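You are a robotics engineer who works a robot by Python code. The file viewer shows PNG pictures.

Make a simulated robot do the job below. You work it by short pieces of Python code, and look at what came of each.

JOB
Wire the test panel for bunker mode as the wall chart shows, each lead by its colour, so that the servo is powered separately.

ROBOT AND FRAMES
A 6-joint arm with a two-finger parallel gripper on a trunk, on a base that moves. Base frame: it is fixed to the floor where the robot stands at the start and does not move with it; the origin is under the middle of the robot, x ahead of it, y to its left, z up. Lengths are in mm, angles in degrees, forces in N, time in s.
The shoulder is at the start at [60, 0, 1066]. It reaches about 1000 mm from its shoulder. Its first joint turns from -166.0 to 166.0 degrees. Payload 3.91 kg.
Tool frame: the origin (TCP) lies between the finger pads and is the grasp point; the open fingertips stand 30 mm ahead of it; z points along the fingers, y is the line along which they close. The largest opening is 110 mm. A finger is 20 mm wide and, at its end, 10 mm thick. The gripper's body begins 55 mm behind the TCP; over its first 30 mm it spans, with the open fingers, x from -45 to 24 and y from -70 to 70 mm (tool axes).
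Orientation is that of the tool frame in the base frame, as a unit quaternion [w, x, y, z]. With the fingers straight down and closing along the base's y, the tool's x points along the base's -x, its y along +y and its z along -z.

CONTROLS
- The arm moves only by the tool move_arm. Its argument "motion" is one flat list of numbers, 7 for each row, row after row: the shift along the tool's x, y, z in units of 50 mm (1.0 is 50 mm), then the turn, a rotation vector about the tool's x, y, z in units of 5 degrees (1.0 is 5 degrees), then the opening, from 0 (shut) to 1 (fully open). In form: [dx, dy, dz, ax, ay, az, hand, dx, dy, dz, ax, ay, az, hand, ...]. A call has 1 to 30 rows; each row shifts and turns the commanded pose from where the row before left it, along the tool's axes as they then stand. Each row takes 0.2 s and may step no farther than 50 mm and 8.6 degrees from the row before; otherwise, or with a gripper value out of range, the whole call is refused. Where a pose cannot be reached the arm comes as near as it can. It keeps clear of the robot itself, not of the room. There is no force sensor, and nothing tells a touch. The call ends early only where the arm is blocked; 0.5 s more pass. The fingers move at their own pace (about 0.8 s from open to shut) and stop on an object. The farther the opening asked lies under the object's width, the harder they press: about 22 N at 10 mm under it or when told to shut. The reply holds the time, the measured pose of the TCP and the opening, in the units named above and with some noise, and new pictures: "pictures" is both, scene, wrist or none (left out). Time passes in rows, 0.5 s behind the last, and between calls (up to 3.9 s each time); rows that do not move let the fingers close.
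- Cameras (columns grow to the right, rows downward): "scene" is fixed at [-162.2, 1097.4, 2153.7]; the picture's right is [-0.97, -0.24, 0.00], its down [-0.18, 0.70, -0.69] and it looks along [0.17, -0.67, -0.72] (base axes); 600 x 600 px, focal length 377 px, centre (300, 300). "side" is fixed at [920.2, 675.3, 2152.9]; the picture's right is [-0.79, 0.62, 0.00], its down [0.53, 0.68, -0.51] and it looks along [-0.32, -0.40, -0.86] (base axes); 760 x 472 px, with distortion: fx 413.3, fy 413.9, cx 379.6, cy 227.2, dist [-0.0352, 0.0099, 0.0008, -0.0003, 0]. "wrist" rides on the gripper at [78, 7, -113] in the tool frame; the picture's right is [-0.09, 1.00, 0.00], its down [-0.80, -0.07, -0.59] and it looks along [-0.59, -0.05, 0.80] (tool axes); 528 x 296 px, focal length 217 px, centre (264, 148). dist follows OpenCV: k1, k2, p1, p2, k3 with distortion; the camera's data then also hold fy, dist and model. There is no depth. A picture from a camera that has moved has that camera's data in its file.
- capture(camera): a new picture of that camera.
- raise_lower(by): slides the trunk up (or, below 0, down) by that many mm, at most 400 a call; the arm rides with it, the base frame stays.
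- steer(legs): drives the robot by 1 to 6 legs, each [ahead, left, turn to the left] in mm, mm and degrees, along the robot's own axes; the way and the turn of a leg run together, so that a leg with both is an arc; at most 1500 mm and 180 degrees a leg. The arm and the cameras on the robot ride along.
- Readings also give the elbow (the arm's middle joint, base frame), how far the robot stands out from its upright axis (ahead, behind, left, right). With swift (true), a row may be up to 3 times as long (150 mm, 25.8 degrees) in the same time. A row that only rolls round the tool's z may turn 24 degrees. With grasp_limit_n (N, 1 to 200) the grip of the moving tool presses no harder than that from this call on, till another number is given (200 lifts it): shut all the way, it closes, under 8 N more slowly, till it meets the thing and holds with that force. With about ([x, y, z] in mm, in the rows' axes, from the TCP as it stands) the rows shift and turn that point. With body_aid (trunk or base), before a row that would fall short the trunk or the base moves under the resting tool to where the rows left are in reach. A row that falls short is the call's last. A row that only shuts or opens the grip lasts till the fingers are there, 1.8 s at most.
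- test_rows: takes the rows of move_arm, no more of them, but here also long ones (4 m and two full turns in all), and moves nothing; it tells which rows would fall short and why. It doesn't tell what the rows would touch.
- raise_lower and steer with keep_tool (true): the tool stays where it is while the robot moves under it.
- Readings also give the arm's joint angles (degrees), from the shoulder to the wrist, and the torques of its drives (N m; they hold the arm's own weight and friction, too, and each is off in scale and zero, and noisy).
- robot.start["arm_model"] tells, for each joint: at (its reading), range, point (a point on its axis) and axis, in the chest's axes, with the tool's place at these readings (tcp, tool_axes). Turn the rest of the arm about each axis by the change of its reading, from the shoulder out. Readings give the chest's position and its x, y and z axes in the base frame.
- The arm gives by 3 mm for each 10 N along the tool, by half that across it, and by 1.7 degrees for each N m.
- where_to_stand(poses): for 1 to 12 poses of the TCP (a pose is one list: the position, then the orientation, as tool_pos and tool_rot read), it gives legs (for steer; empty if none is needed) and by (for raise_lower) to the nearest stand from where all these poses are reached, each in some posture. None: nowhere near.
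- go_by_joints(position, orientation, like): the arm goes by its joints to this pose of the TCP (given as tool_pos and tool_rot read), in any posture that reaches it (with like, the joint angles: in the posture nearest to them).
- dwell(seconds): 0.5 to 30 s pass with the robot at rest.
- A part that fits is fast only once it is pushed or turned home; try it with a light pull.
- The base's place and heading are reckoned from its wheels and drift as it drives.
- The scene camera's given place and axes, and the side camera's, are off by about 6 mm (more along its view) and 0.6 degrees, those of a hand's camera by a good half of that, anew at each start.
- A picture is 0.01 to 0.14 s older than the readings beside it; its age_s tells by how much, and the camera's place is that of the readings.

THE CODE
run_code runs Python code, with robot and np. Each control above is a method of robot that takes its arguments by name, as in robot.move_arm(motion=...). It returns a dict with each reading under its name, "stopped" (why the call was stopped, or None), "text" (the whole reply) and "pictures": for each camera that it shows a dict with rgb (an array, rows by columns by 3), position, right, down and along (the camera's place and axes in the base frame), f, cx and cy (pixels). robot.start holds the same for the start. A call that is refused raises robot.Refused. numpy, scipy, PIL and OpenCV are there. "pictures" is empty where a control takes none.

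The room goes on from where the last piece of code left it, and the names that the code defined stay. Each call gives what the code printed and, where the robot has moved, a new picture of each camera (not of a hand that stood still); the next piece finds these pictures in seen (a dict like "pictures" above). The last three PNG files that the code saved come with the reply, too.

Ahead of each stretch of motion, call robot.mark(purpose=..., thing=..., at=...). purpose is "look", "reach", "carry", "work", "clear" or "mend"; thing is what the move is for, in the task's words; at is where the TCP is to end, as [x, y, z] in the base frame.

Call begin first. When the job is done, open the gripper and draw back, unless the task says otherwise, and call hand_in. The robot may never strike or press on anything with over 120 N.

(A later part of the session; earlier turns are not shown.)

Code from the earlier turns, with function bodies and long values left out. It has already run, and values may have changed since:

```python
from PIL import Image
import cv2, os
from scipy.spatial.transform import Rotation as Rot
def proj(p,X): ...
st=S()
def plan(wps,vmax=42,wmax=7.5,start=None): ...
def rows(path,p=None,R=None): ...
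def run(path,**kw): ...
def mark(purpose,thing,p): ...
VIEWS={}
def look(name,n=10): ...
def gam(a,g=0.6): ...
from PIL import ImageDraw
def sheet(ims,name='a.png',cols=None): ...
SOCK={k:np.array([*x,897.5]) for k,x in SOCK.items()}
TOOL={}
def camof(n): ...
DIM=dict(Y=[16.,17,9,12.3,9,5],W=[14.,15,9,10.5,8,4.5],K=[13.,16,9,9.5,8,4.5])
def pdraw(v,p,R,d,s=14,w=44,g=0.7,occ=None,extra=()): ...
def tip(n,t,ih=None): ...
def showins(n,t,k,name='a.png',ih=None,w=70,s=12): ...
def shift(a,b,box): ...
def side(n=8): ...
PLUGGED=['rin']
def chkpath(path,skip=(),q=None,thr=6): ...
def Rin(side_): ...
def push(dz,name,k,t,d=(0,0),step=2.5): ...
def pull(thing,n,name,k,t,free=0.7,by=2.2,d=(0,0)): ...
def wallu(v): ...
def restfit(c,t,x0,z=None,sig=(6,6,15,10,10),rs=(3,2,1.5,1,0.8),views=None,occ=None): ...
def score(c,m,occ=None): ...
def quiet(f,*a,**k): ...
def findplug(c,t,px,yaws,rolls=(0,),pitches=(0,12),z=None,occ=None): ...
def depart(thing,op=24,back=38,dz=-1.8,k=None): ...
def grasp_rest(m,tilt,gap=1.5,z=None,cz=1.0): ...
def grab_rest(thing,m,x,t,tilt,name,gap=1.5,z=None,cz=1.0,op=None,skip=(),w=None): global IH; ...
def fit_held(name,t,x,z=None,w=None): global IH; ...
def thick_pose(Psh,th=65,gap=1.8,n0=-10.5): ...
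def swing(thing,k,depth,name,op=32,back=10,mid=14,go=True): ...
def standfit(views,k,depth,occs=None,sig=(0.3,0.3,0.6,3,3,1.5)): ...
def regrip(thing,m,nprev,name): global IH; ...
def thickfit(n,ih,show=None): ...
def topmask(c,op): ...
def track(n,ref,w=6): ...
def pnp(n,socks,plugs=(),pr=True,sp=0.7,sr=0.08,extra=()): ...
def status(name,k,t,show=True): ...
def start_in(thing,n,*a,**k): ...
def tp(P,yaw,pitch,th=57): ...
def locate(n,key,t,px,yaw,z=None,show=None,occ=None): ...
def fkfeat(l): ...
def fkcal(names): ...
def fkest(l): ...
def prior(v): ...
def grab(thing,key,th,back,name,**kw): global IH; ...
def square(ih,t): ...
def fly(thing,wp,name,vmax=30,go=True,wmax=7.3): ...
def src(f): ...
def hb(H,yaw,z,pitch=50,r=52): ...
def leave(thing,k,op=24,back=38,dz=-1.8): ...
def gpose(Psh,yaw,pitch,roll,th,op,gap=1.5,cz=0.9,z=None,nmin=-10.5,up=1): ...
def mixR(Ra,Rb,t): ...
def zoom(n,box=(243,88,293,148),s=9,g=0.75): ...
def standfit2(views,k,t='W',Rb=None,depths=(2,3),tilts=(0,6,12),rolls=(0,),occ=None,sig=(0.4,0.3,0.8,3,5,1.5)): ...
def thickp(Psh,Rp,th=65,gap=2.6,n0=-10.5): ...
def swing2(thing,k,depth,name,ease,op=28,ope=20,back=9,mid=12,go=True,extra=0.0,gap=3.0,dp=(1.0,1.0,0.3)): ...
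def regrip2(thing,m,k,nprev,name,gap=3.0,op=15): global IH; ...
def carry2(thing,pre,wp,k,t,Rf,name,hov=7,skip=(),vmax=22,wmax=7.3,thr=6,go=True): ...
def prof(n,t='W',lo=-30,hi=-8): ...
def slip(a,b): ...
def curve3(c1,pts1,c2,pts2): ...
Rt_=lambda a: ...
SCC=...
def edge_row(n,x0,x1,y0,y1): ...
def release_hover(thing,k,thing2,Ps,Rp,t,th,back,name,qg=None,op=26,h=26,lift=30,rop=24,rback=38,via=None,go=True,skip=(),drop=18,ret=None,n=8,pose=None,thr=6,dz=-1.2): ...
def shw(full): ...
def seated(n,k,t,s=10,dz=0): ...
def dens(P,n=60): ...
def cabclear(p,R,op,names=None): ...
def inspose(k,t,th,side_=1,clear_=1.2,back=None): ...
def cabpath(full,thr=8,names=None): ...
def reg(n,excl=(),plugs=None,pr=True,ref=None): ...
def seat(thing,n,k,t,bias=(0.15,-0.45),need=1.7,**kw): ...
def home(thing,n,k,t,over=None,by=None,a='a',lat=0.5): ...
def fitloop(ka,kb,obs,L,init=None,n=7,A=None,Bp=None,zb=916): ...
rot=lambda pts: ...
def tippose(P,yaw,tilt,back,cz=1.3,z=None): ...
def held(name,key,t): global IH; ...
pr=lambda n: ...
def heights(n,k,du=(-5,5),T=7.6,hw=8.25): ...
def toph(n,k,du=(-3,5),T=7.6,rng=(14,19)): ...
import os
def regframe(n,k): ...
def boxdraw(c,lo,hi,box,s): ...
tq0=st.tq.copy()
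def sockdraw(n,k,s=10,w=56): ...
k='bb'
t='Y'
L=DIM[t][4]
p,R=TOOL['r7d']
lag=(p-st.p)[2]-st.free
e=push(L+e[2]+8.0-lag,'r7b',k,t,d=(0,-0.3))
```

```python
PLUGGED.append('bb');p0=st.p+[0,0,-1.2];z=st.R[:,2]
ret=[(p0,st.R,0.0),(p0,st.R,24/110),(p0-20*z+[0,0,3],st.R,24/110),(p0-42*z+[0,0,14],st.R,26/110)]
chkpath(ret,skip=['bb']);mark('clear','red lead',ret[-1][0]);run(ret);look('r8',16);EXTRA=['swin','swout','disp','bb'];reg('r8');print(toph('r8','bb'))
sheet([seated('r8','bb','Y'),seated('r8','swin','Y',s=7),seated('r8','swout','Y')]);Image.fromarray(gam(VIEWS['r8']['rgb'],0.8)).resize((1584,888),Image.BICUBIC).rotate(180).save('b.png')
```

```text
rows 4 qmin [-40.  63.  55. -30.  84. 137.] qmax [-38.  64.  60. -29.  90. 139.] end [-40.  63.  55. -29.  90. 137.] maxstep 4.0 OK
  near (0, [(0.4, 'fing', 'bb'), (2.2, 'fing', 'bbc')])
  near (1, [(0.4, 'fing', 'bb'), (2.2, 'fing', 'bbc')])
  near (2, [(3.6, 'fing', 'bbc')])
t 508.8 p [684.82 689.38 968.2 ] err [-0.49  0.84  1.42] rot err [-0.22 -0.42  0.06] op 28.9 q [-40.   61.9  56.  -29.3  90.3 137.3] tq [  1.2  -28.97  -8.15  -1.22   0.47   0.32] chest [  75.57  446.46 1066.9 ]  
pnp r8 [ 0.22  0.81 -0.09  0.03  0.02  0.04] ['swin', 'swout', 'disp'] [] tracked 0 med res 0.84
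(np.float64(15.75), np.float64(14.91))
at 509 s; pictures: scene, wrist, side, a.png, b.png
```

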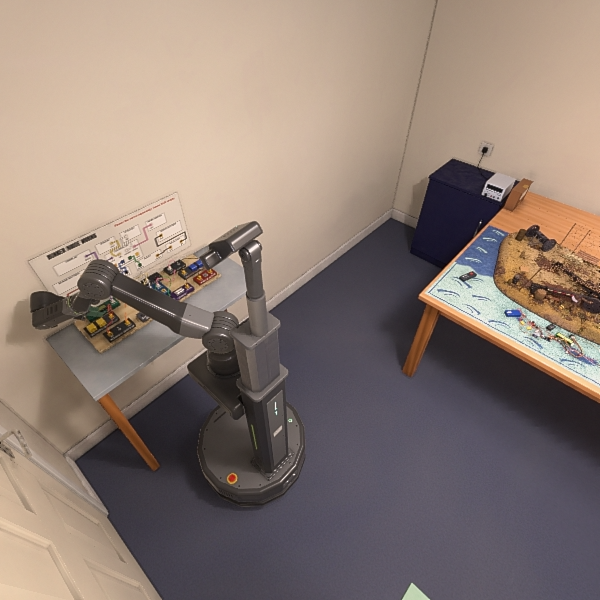

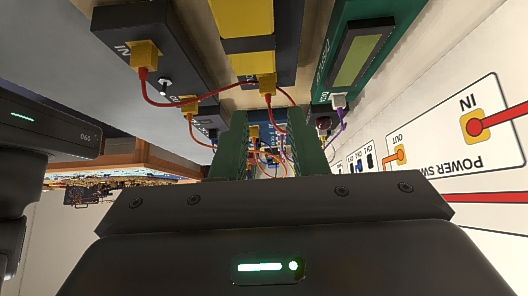

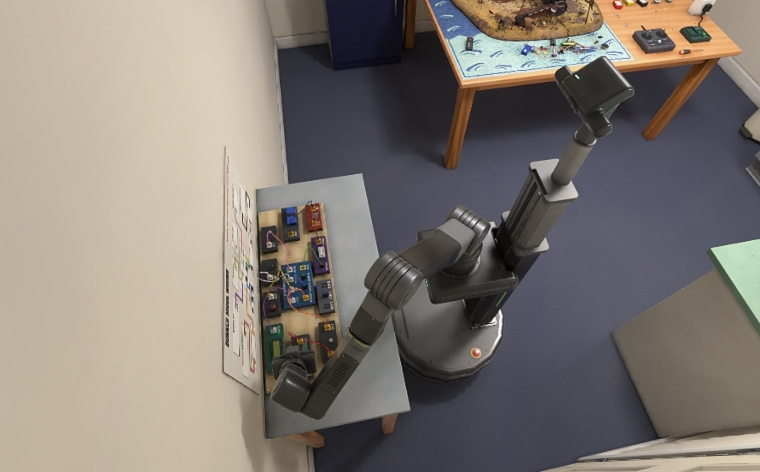

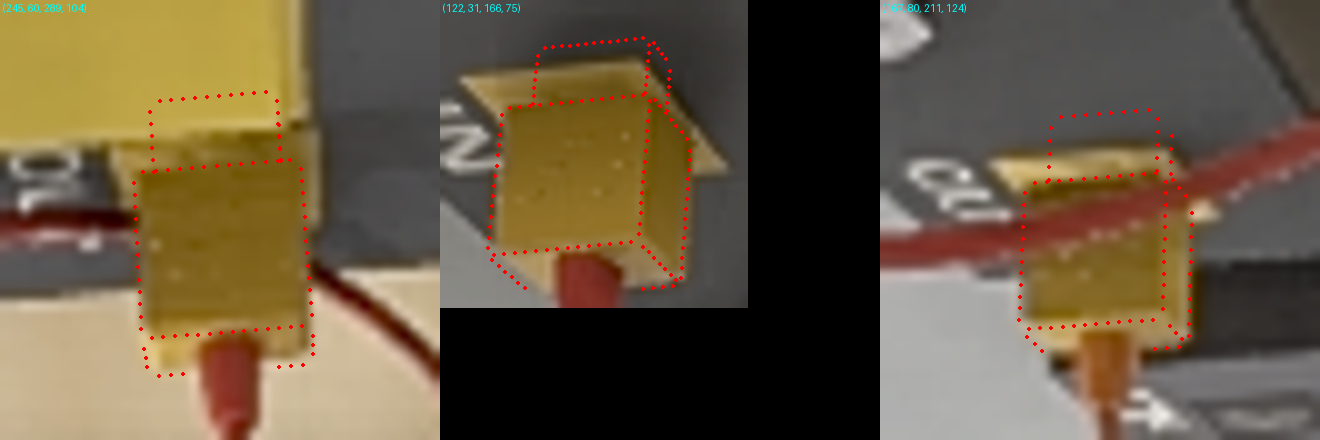

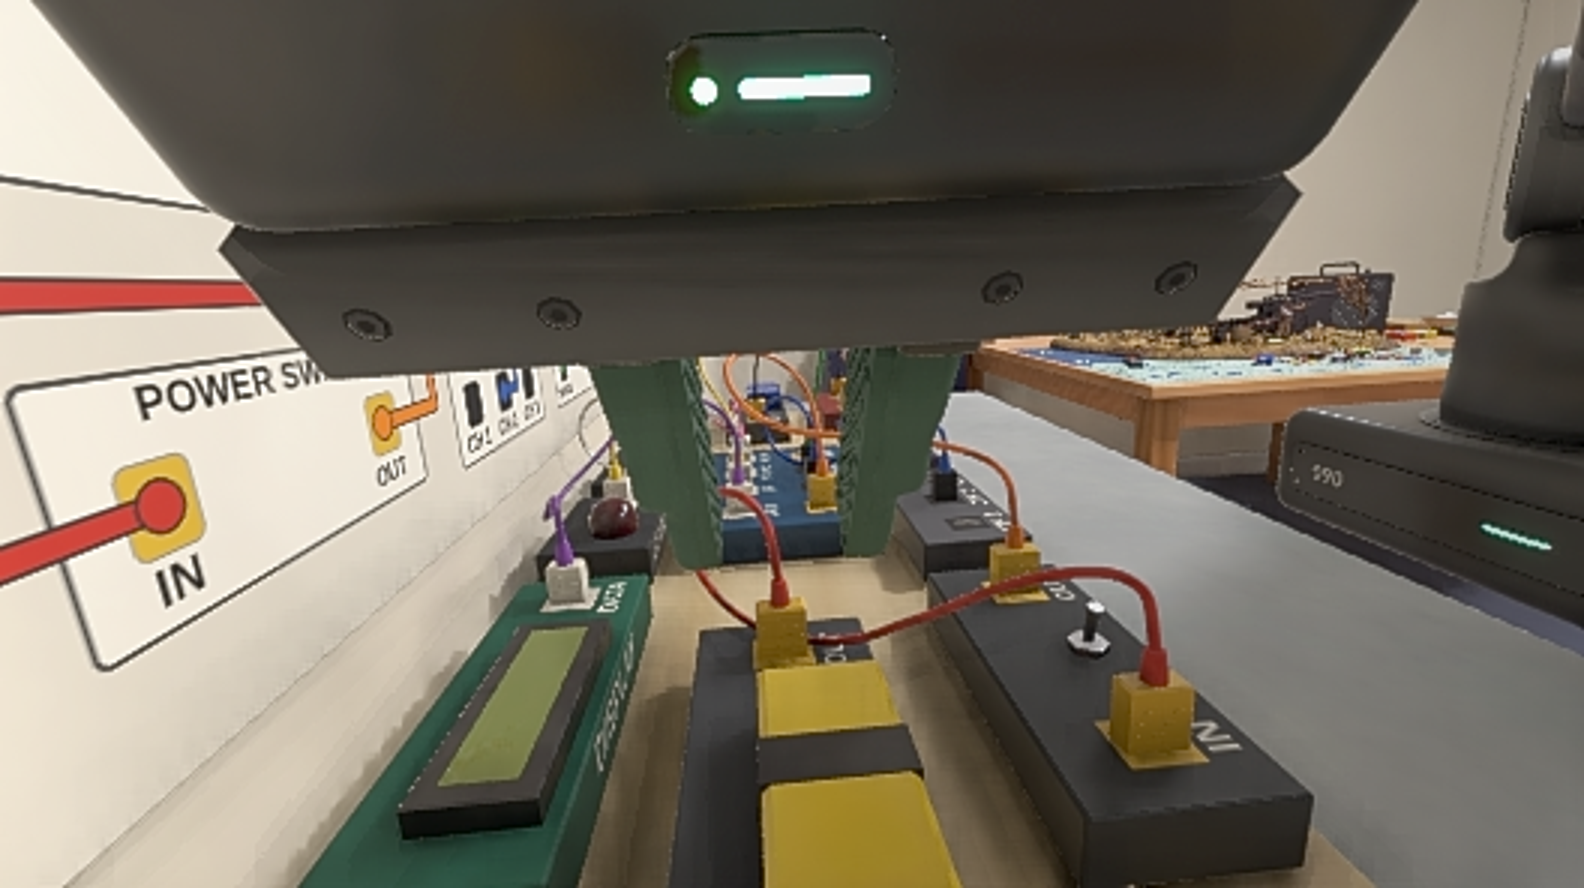

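```python
R1=Rot.from_rotvec(np.radians([10,0,0])).as_matrix()@st.R;print(R1[:,2])
R2=Rot.from_rotvec(np.radians([0,0,14])).as_matrix()@R1;print(R2[:,2])
w=[(st.p+[-6,14,45],st.R,0.36),(np.array([610,695,1075.]),R1,0.75),(np.array([490,660,1105.]),R2,1.0)]
path=plan(w,vmax=36);chkpath(path,thr=20);cabpath(path,thr=25);tr=robot.test_rows(motion=rows(path))['text'];print(tr,len(path))
if tr.startswith('every'):
    mark('clear','test panel',path[-1][0]);run(path);look('z1',20);EXTRA=[];reg('z1')
    sd=side(20);Image.fromarray(gam(sd['rgb'],0.85)).crop((250,190,370,400)).rotate(-90,expand=True).resize((1680,960),Image.BICUBIC).save('a.png')
    Image.fromarray(gam(VIEWS['z1']['rgb'],0.85)).resize((1584,888),Image.BICUBIC).rotate(180).save('b.png')
```

```text
[-0.02 -0.5  -0.87]
[ 0.1  -0.49 -0.87]
rows 8 qmin [-52.  27.  54. -29.  83. 135.] qmax [-41.  61.  91. -21.  95. 137.] end [-52.  27.  91. -23.  83. 135.] maxstep 7.0 OK
every row is in reach 8
t 510.9 p [ 485.8   660.72 1106.1 ] err [-4.2   0.72  1.1 ] rot err [-0.06 -0.96  0.25] op 109.5 q [-52.1  26.1  92.  -23.6  82.2 135.4] tq [  1.74 -16.68  -8.07  -1.17   0.4    0.18] chest [  73.21  448.15 1065.3 ]  
pnp z1 [-0.03  0.28 -0.35  0.03  0.01  0.01] ['aux', 'ch1'] [] tracked 0 med res 0.34
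at 511 s; pictures: scene, wrist, side, a.png, b.png
```

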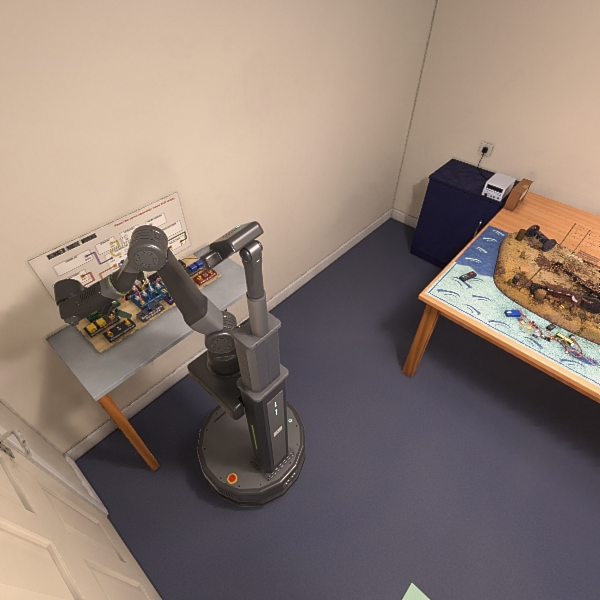

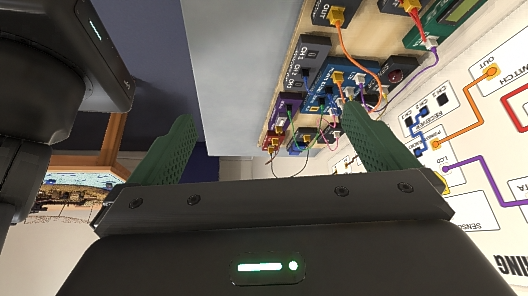

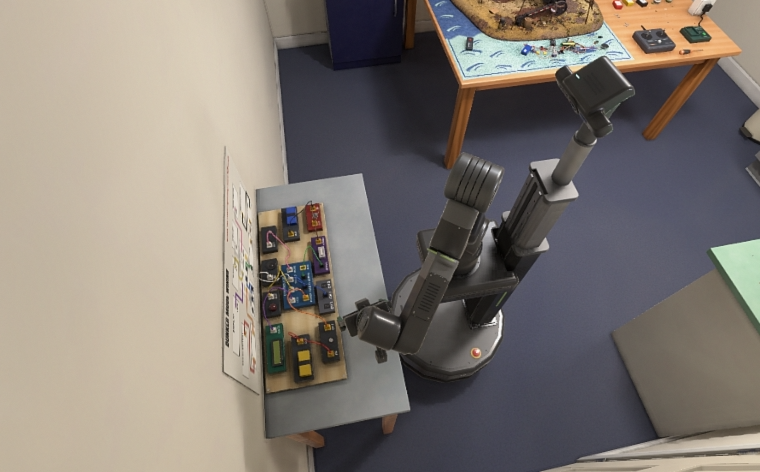

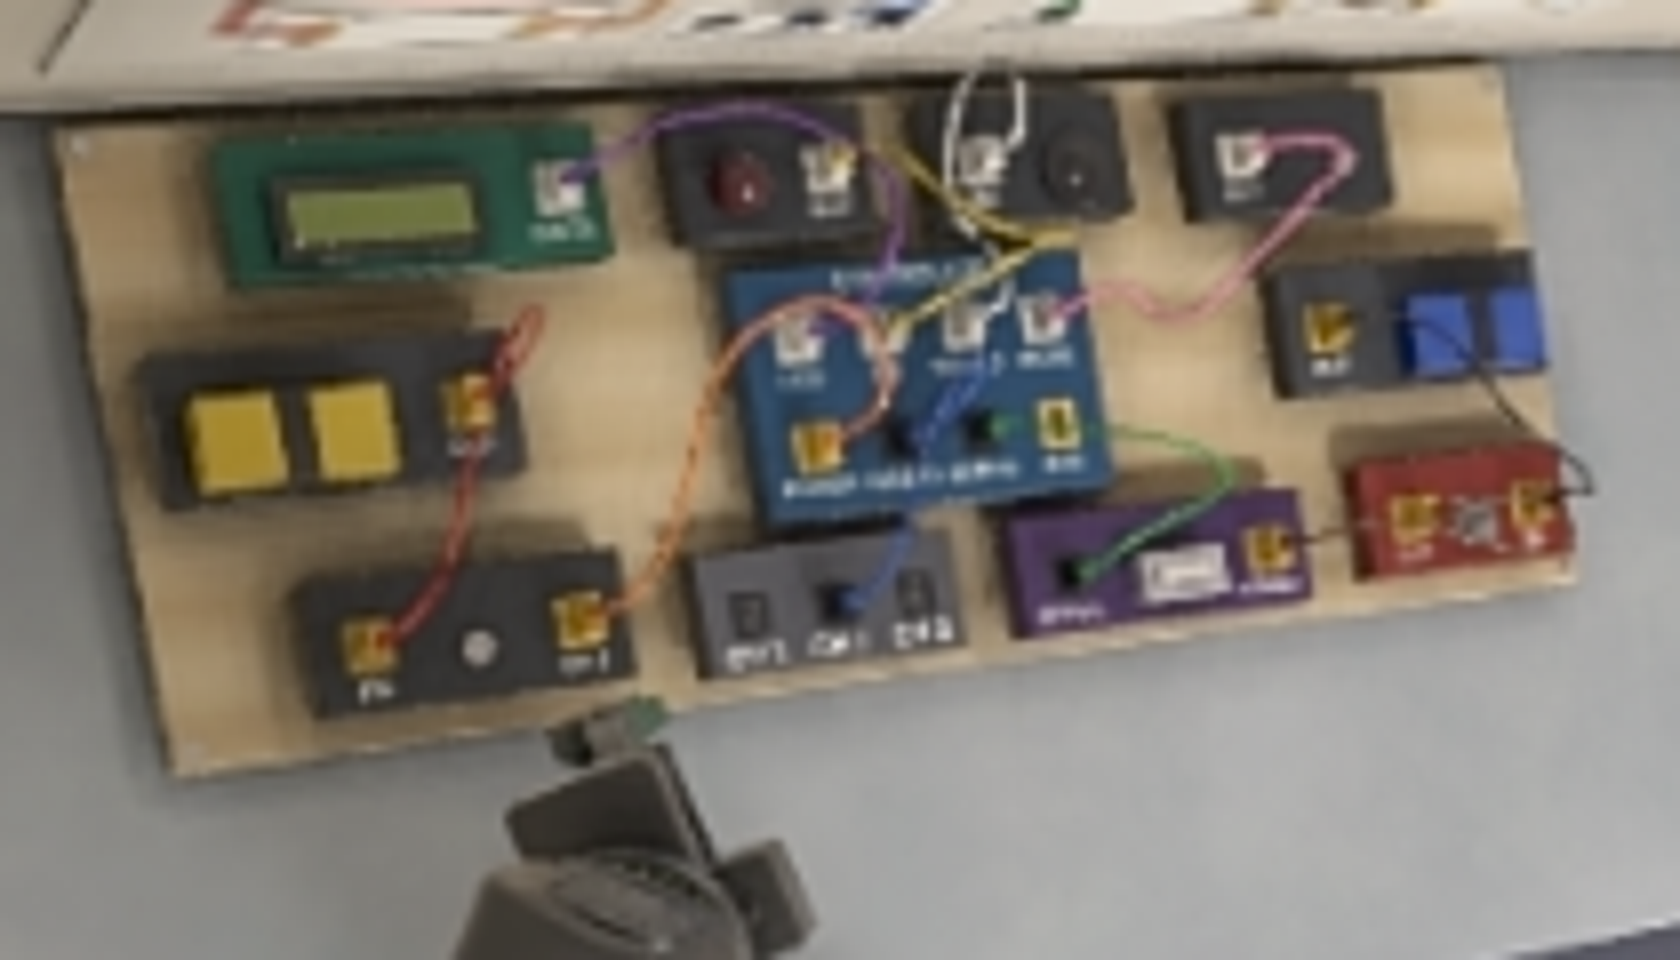

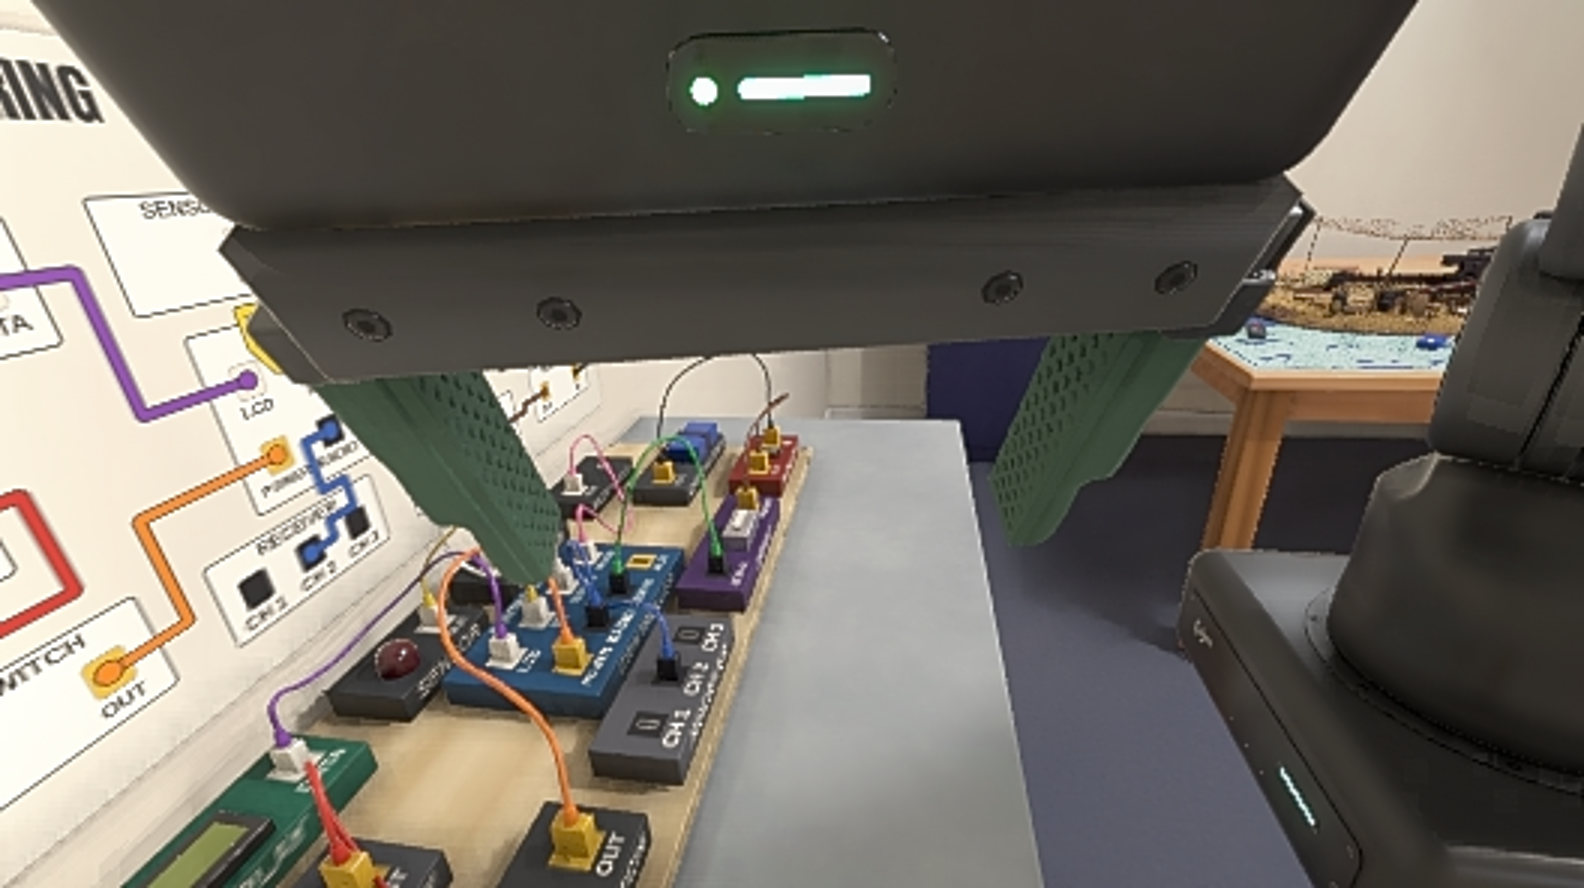

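```python
TY={'Y':['cpow','bb','sb','swin','swout','spow','rout','rin'],'K':['radio','cservo','ch2','sig']}
def tyof(k):
    for t,l in TY.items():
        if k in l:return t
    return [t for t in DIM if t not in TY][0]
print(list(DIM),len(PLUGGED),sorted(set(SOCK)-set(PLUGGED)))
best={'disp':'r8','sens':'r1s','spk':'r1s','mode':'z1','lcd':'r1s','ir':'r1s','sound':'r3','cmode':'r3','cpow':'z1','radio':'z1','cservo':'z1','bb':'r8','sb':'z1','swin':'r8','swout':'z1','ch2':'z1','sig':'z1','spow':'z1','rout':'z1','rin':'z1'}
ims=[]
for k,n in best.items():
    c=camof(n);w=int(np.clip(46*150/np.linalg.norm(c['position']-SOCK[k])*1.2,18,60));im=pdraw(c,SOCK[k],Rin(1),DIM[tyof(k)],s=int(400/w)+1,w=w).resize((340,340)).rotate(180);ImageDraw.Draw(im).text((4,4),k+' '+n,fill='yellow');ims.append(im)
sheet(ims,'a.png',cols=5)
# chart, rectified from the scene camera and the hand camera
def rect(c,v0=830,v1=110,z1=1230,z0=900,s=2.2):
    vv,zz=np.meshgrid(np.arange(v0,v1,-1/s),np.arange(z1,z0,-1/s));P=np.c_[wallu(vv.ravel()),vv.ravel(),zz.ravel()];uv=proj(c,P).astype(np.float32)-0.5
    return Image.fromarray(cv2.remap(c['rgb'],uv[:,0].reshape(vv.shape),uv[:,1].reshape(vv.shape),cv2.INTER_CUBIC))
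print([n for n in VIEWS][:14]);print([f for f in os.listdir('.') if f.endswith('.png')])
```

```text
['Y', 'W', 'K'] 20 ['aux', 'ch1', 'ch3']
['W1', 'chart', 'o1', 'W0', 'k1', 'k2', 'k3', 'k4', 'k5', 'k6', 'k7', 'k8', 'k9', 'k10']
['a.png', 'c.png', 'b.png']
at 511 s; pictures: a.png
```

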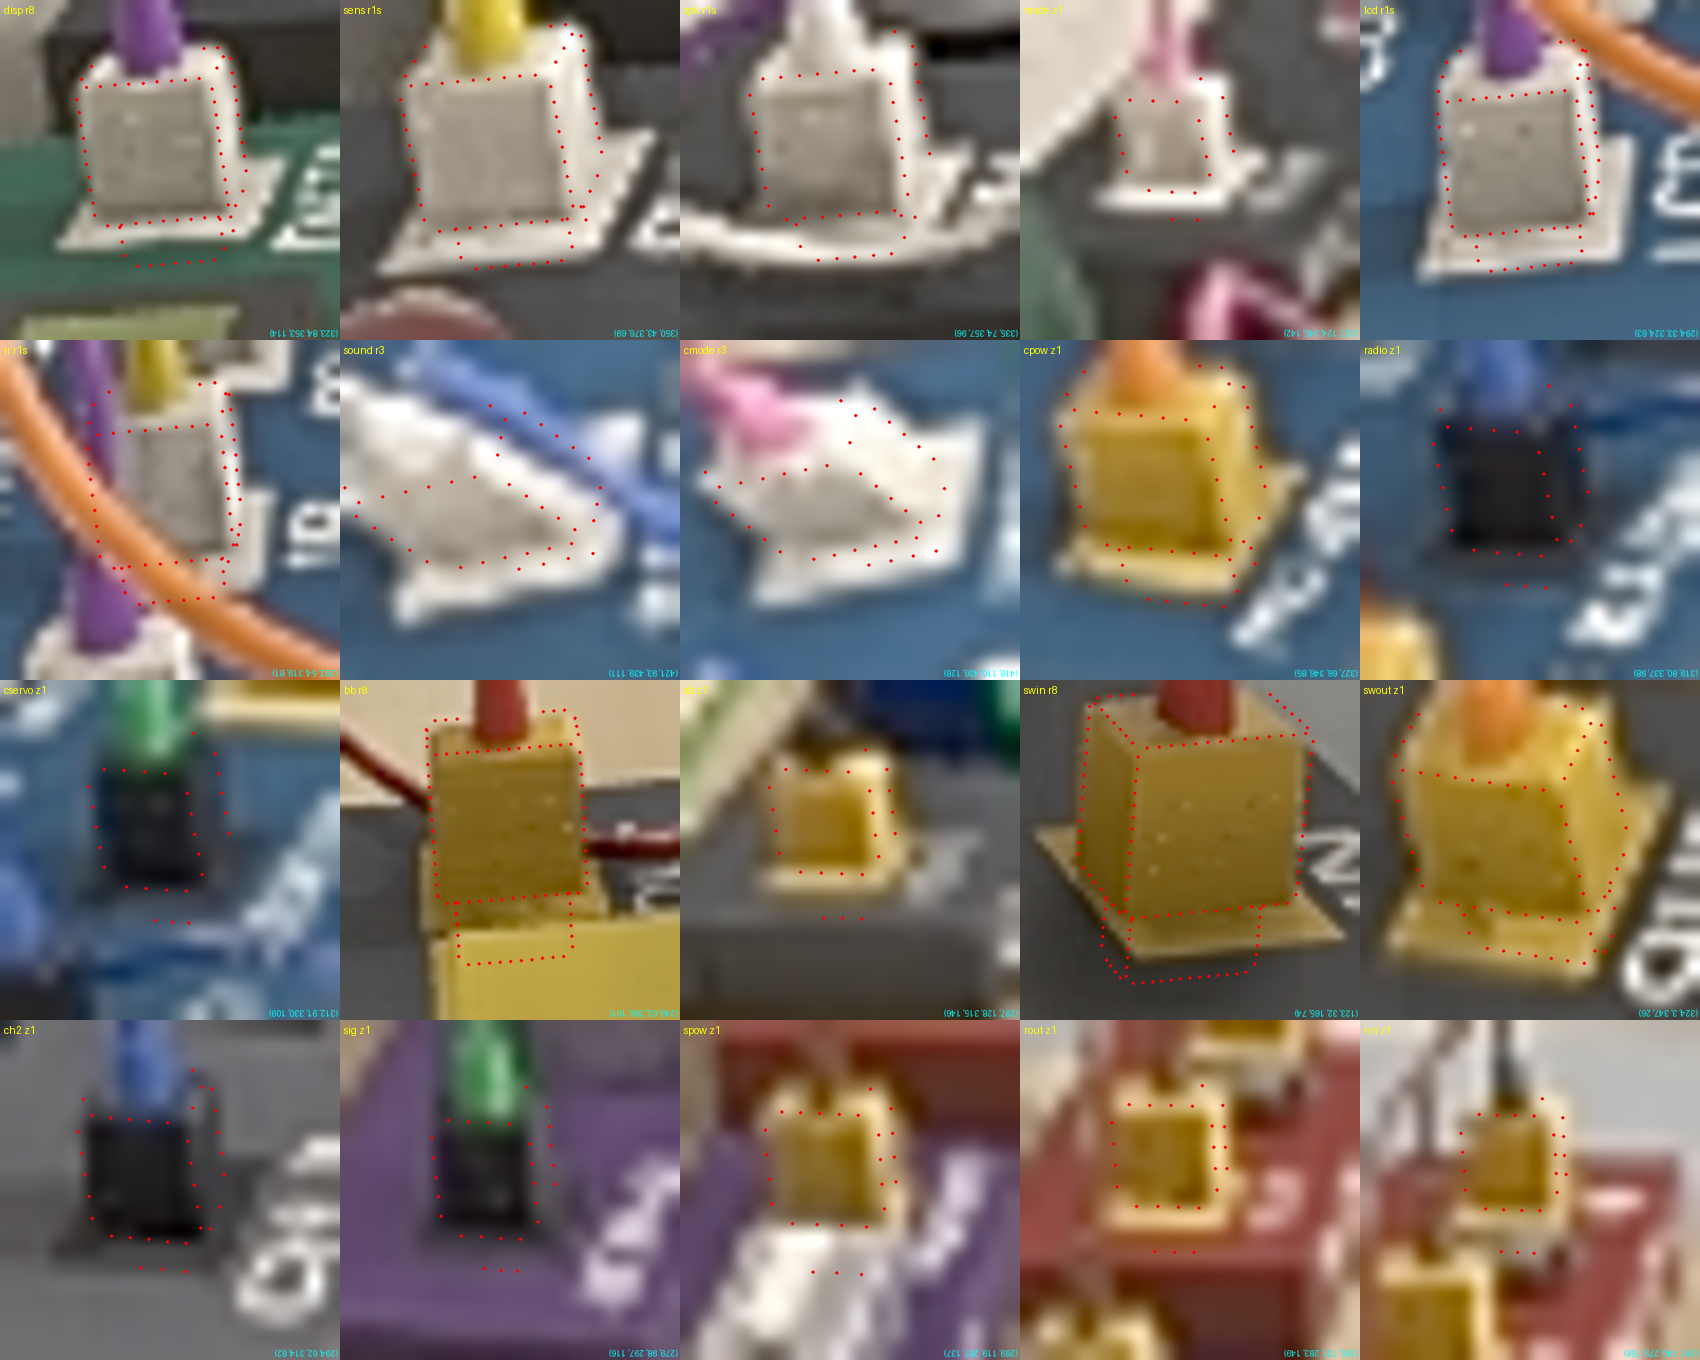

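```python
v=VIEWS['chart'];print(v['rgb'].shape)
im=Image.fromarray(v['rgb']);im.resize((im.width*3,im.height*3),Image.BICUBIC).rotate(180).save('a.png')
import cv2
try:
    rect(dict(SCC,rgb=robot.start['pictures']['scene']['rgb'])).save('b.png')
except Exception as e:print(e)
```

```text
(296, 528, 3)
at 511 s; pictures: a.png, b.png
```

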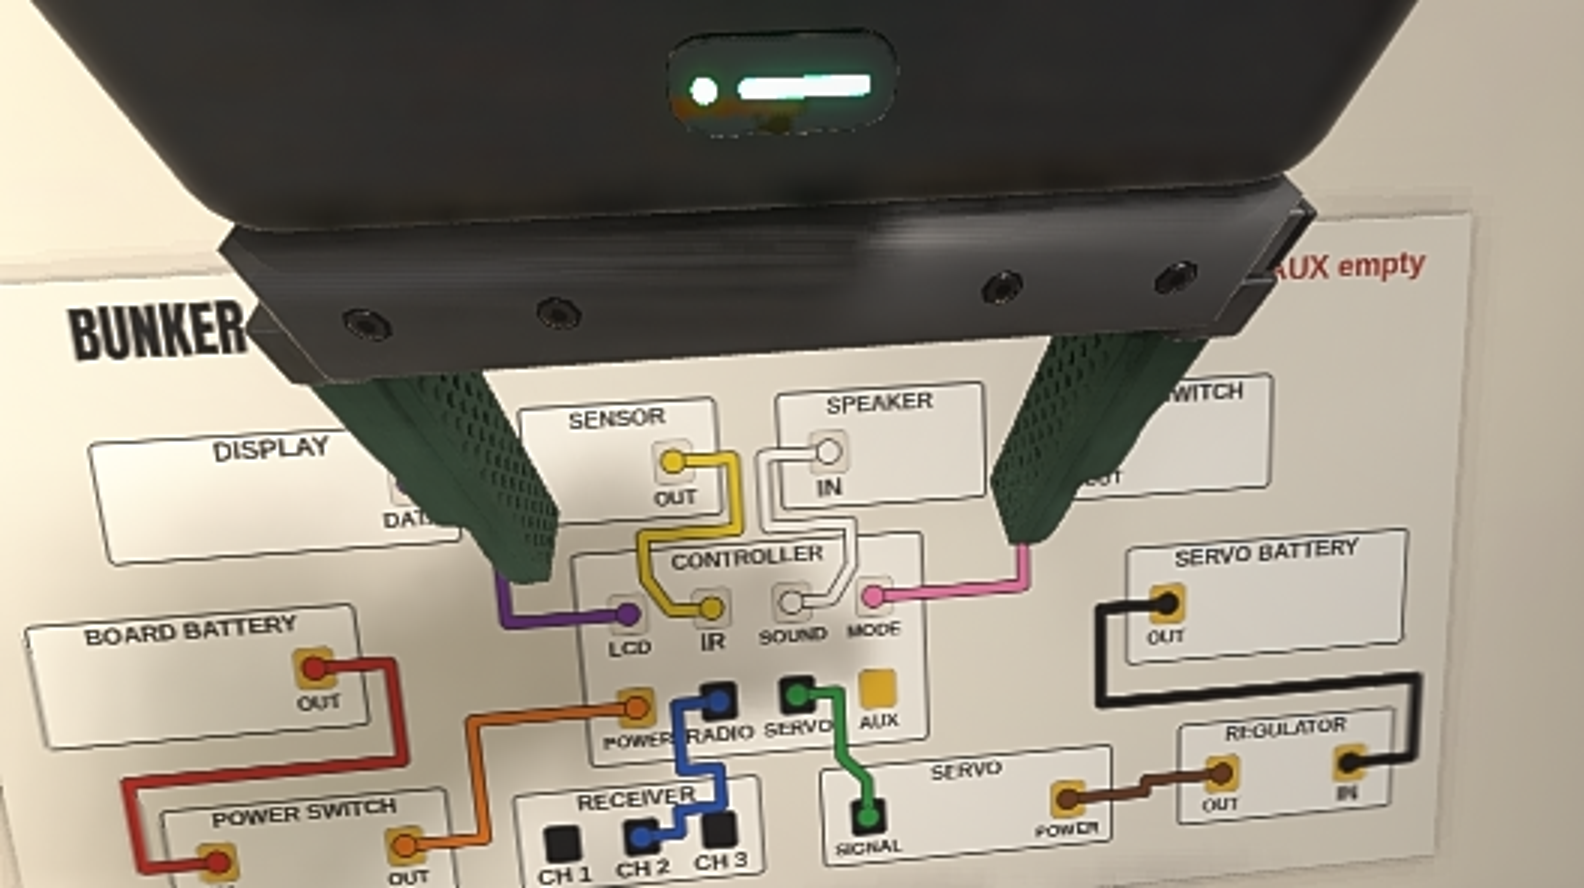

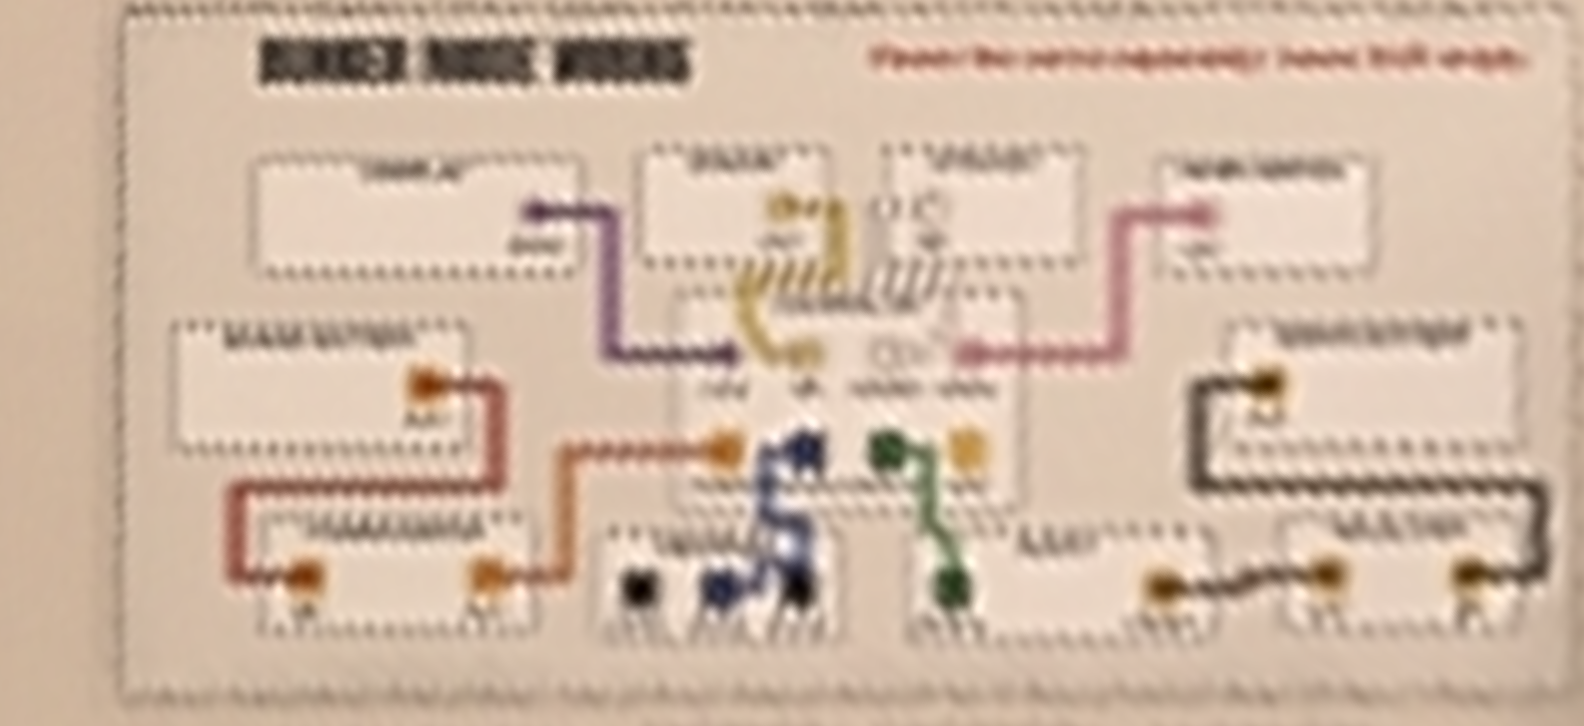

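Request:
hand_in()

```text
Handed in.
```

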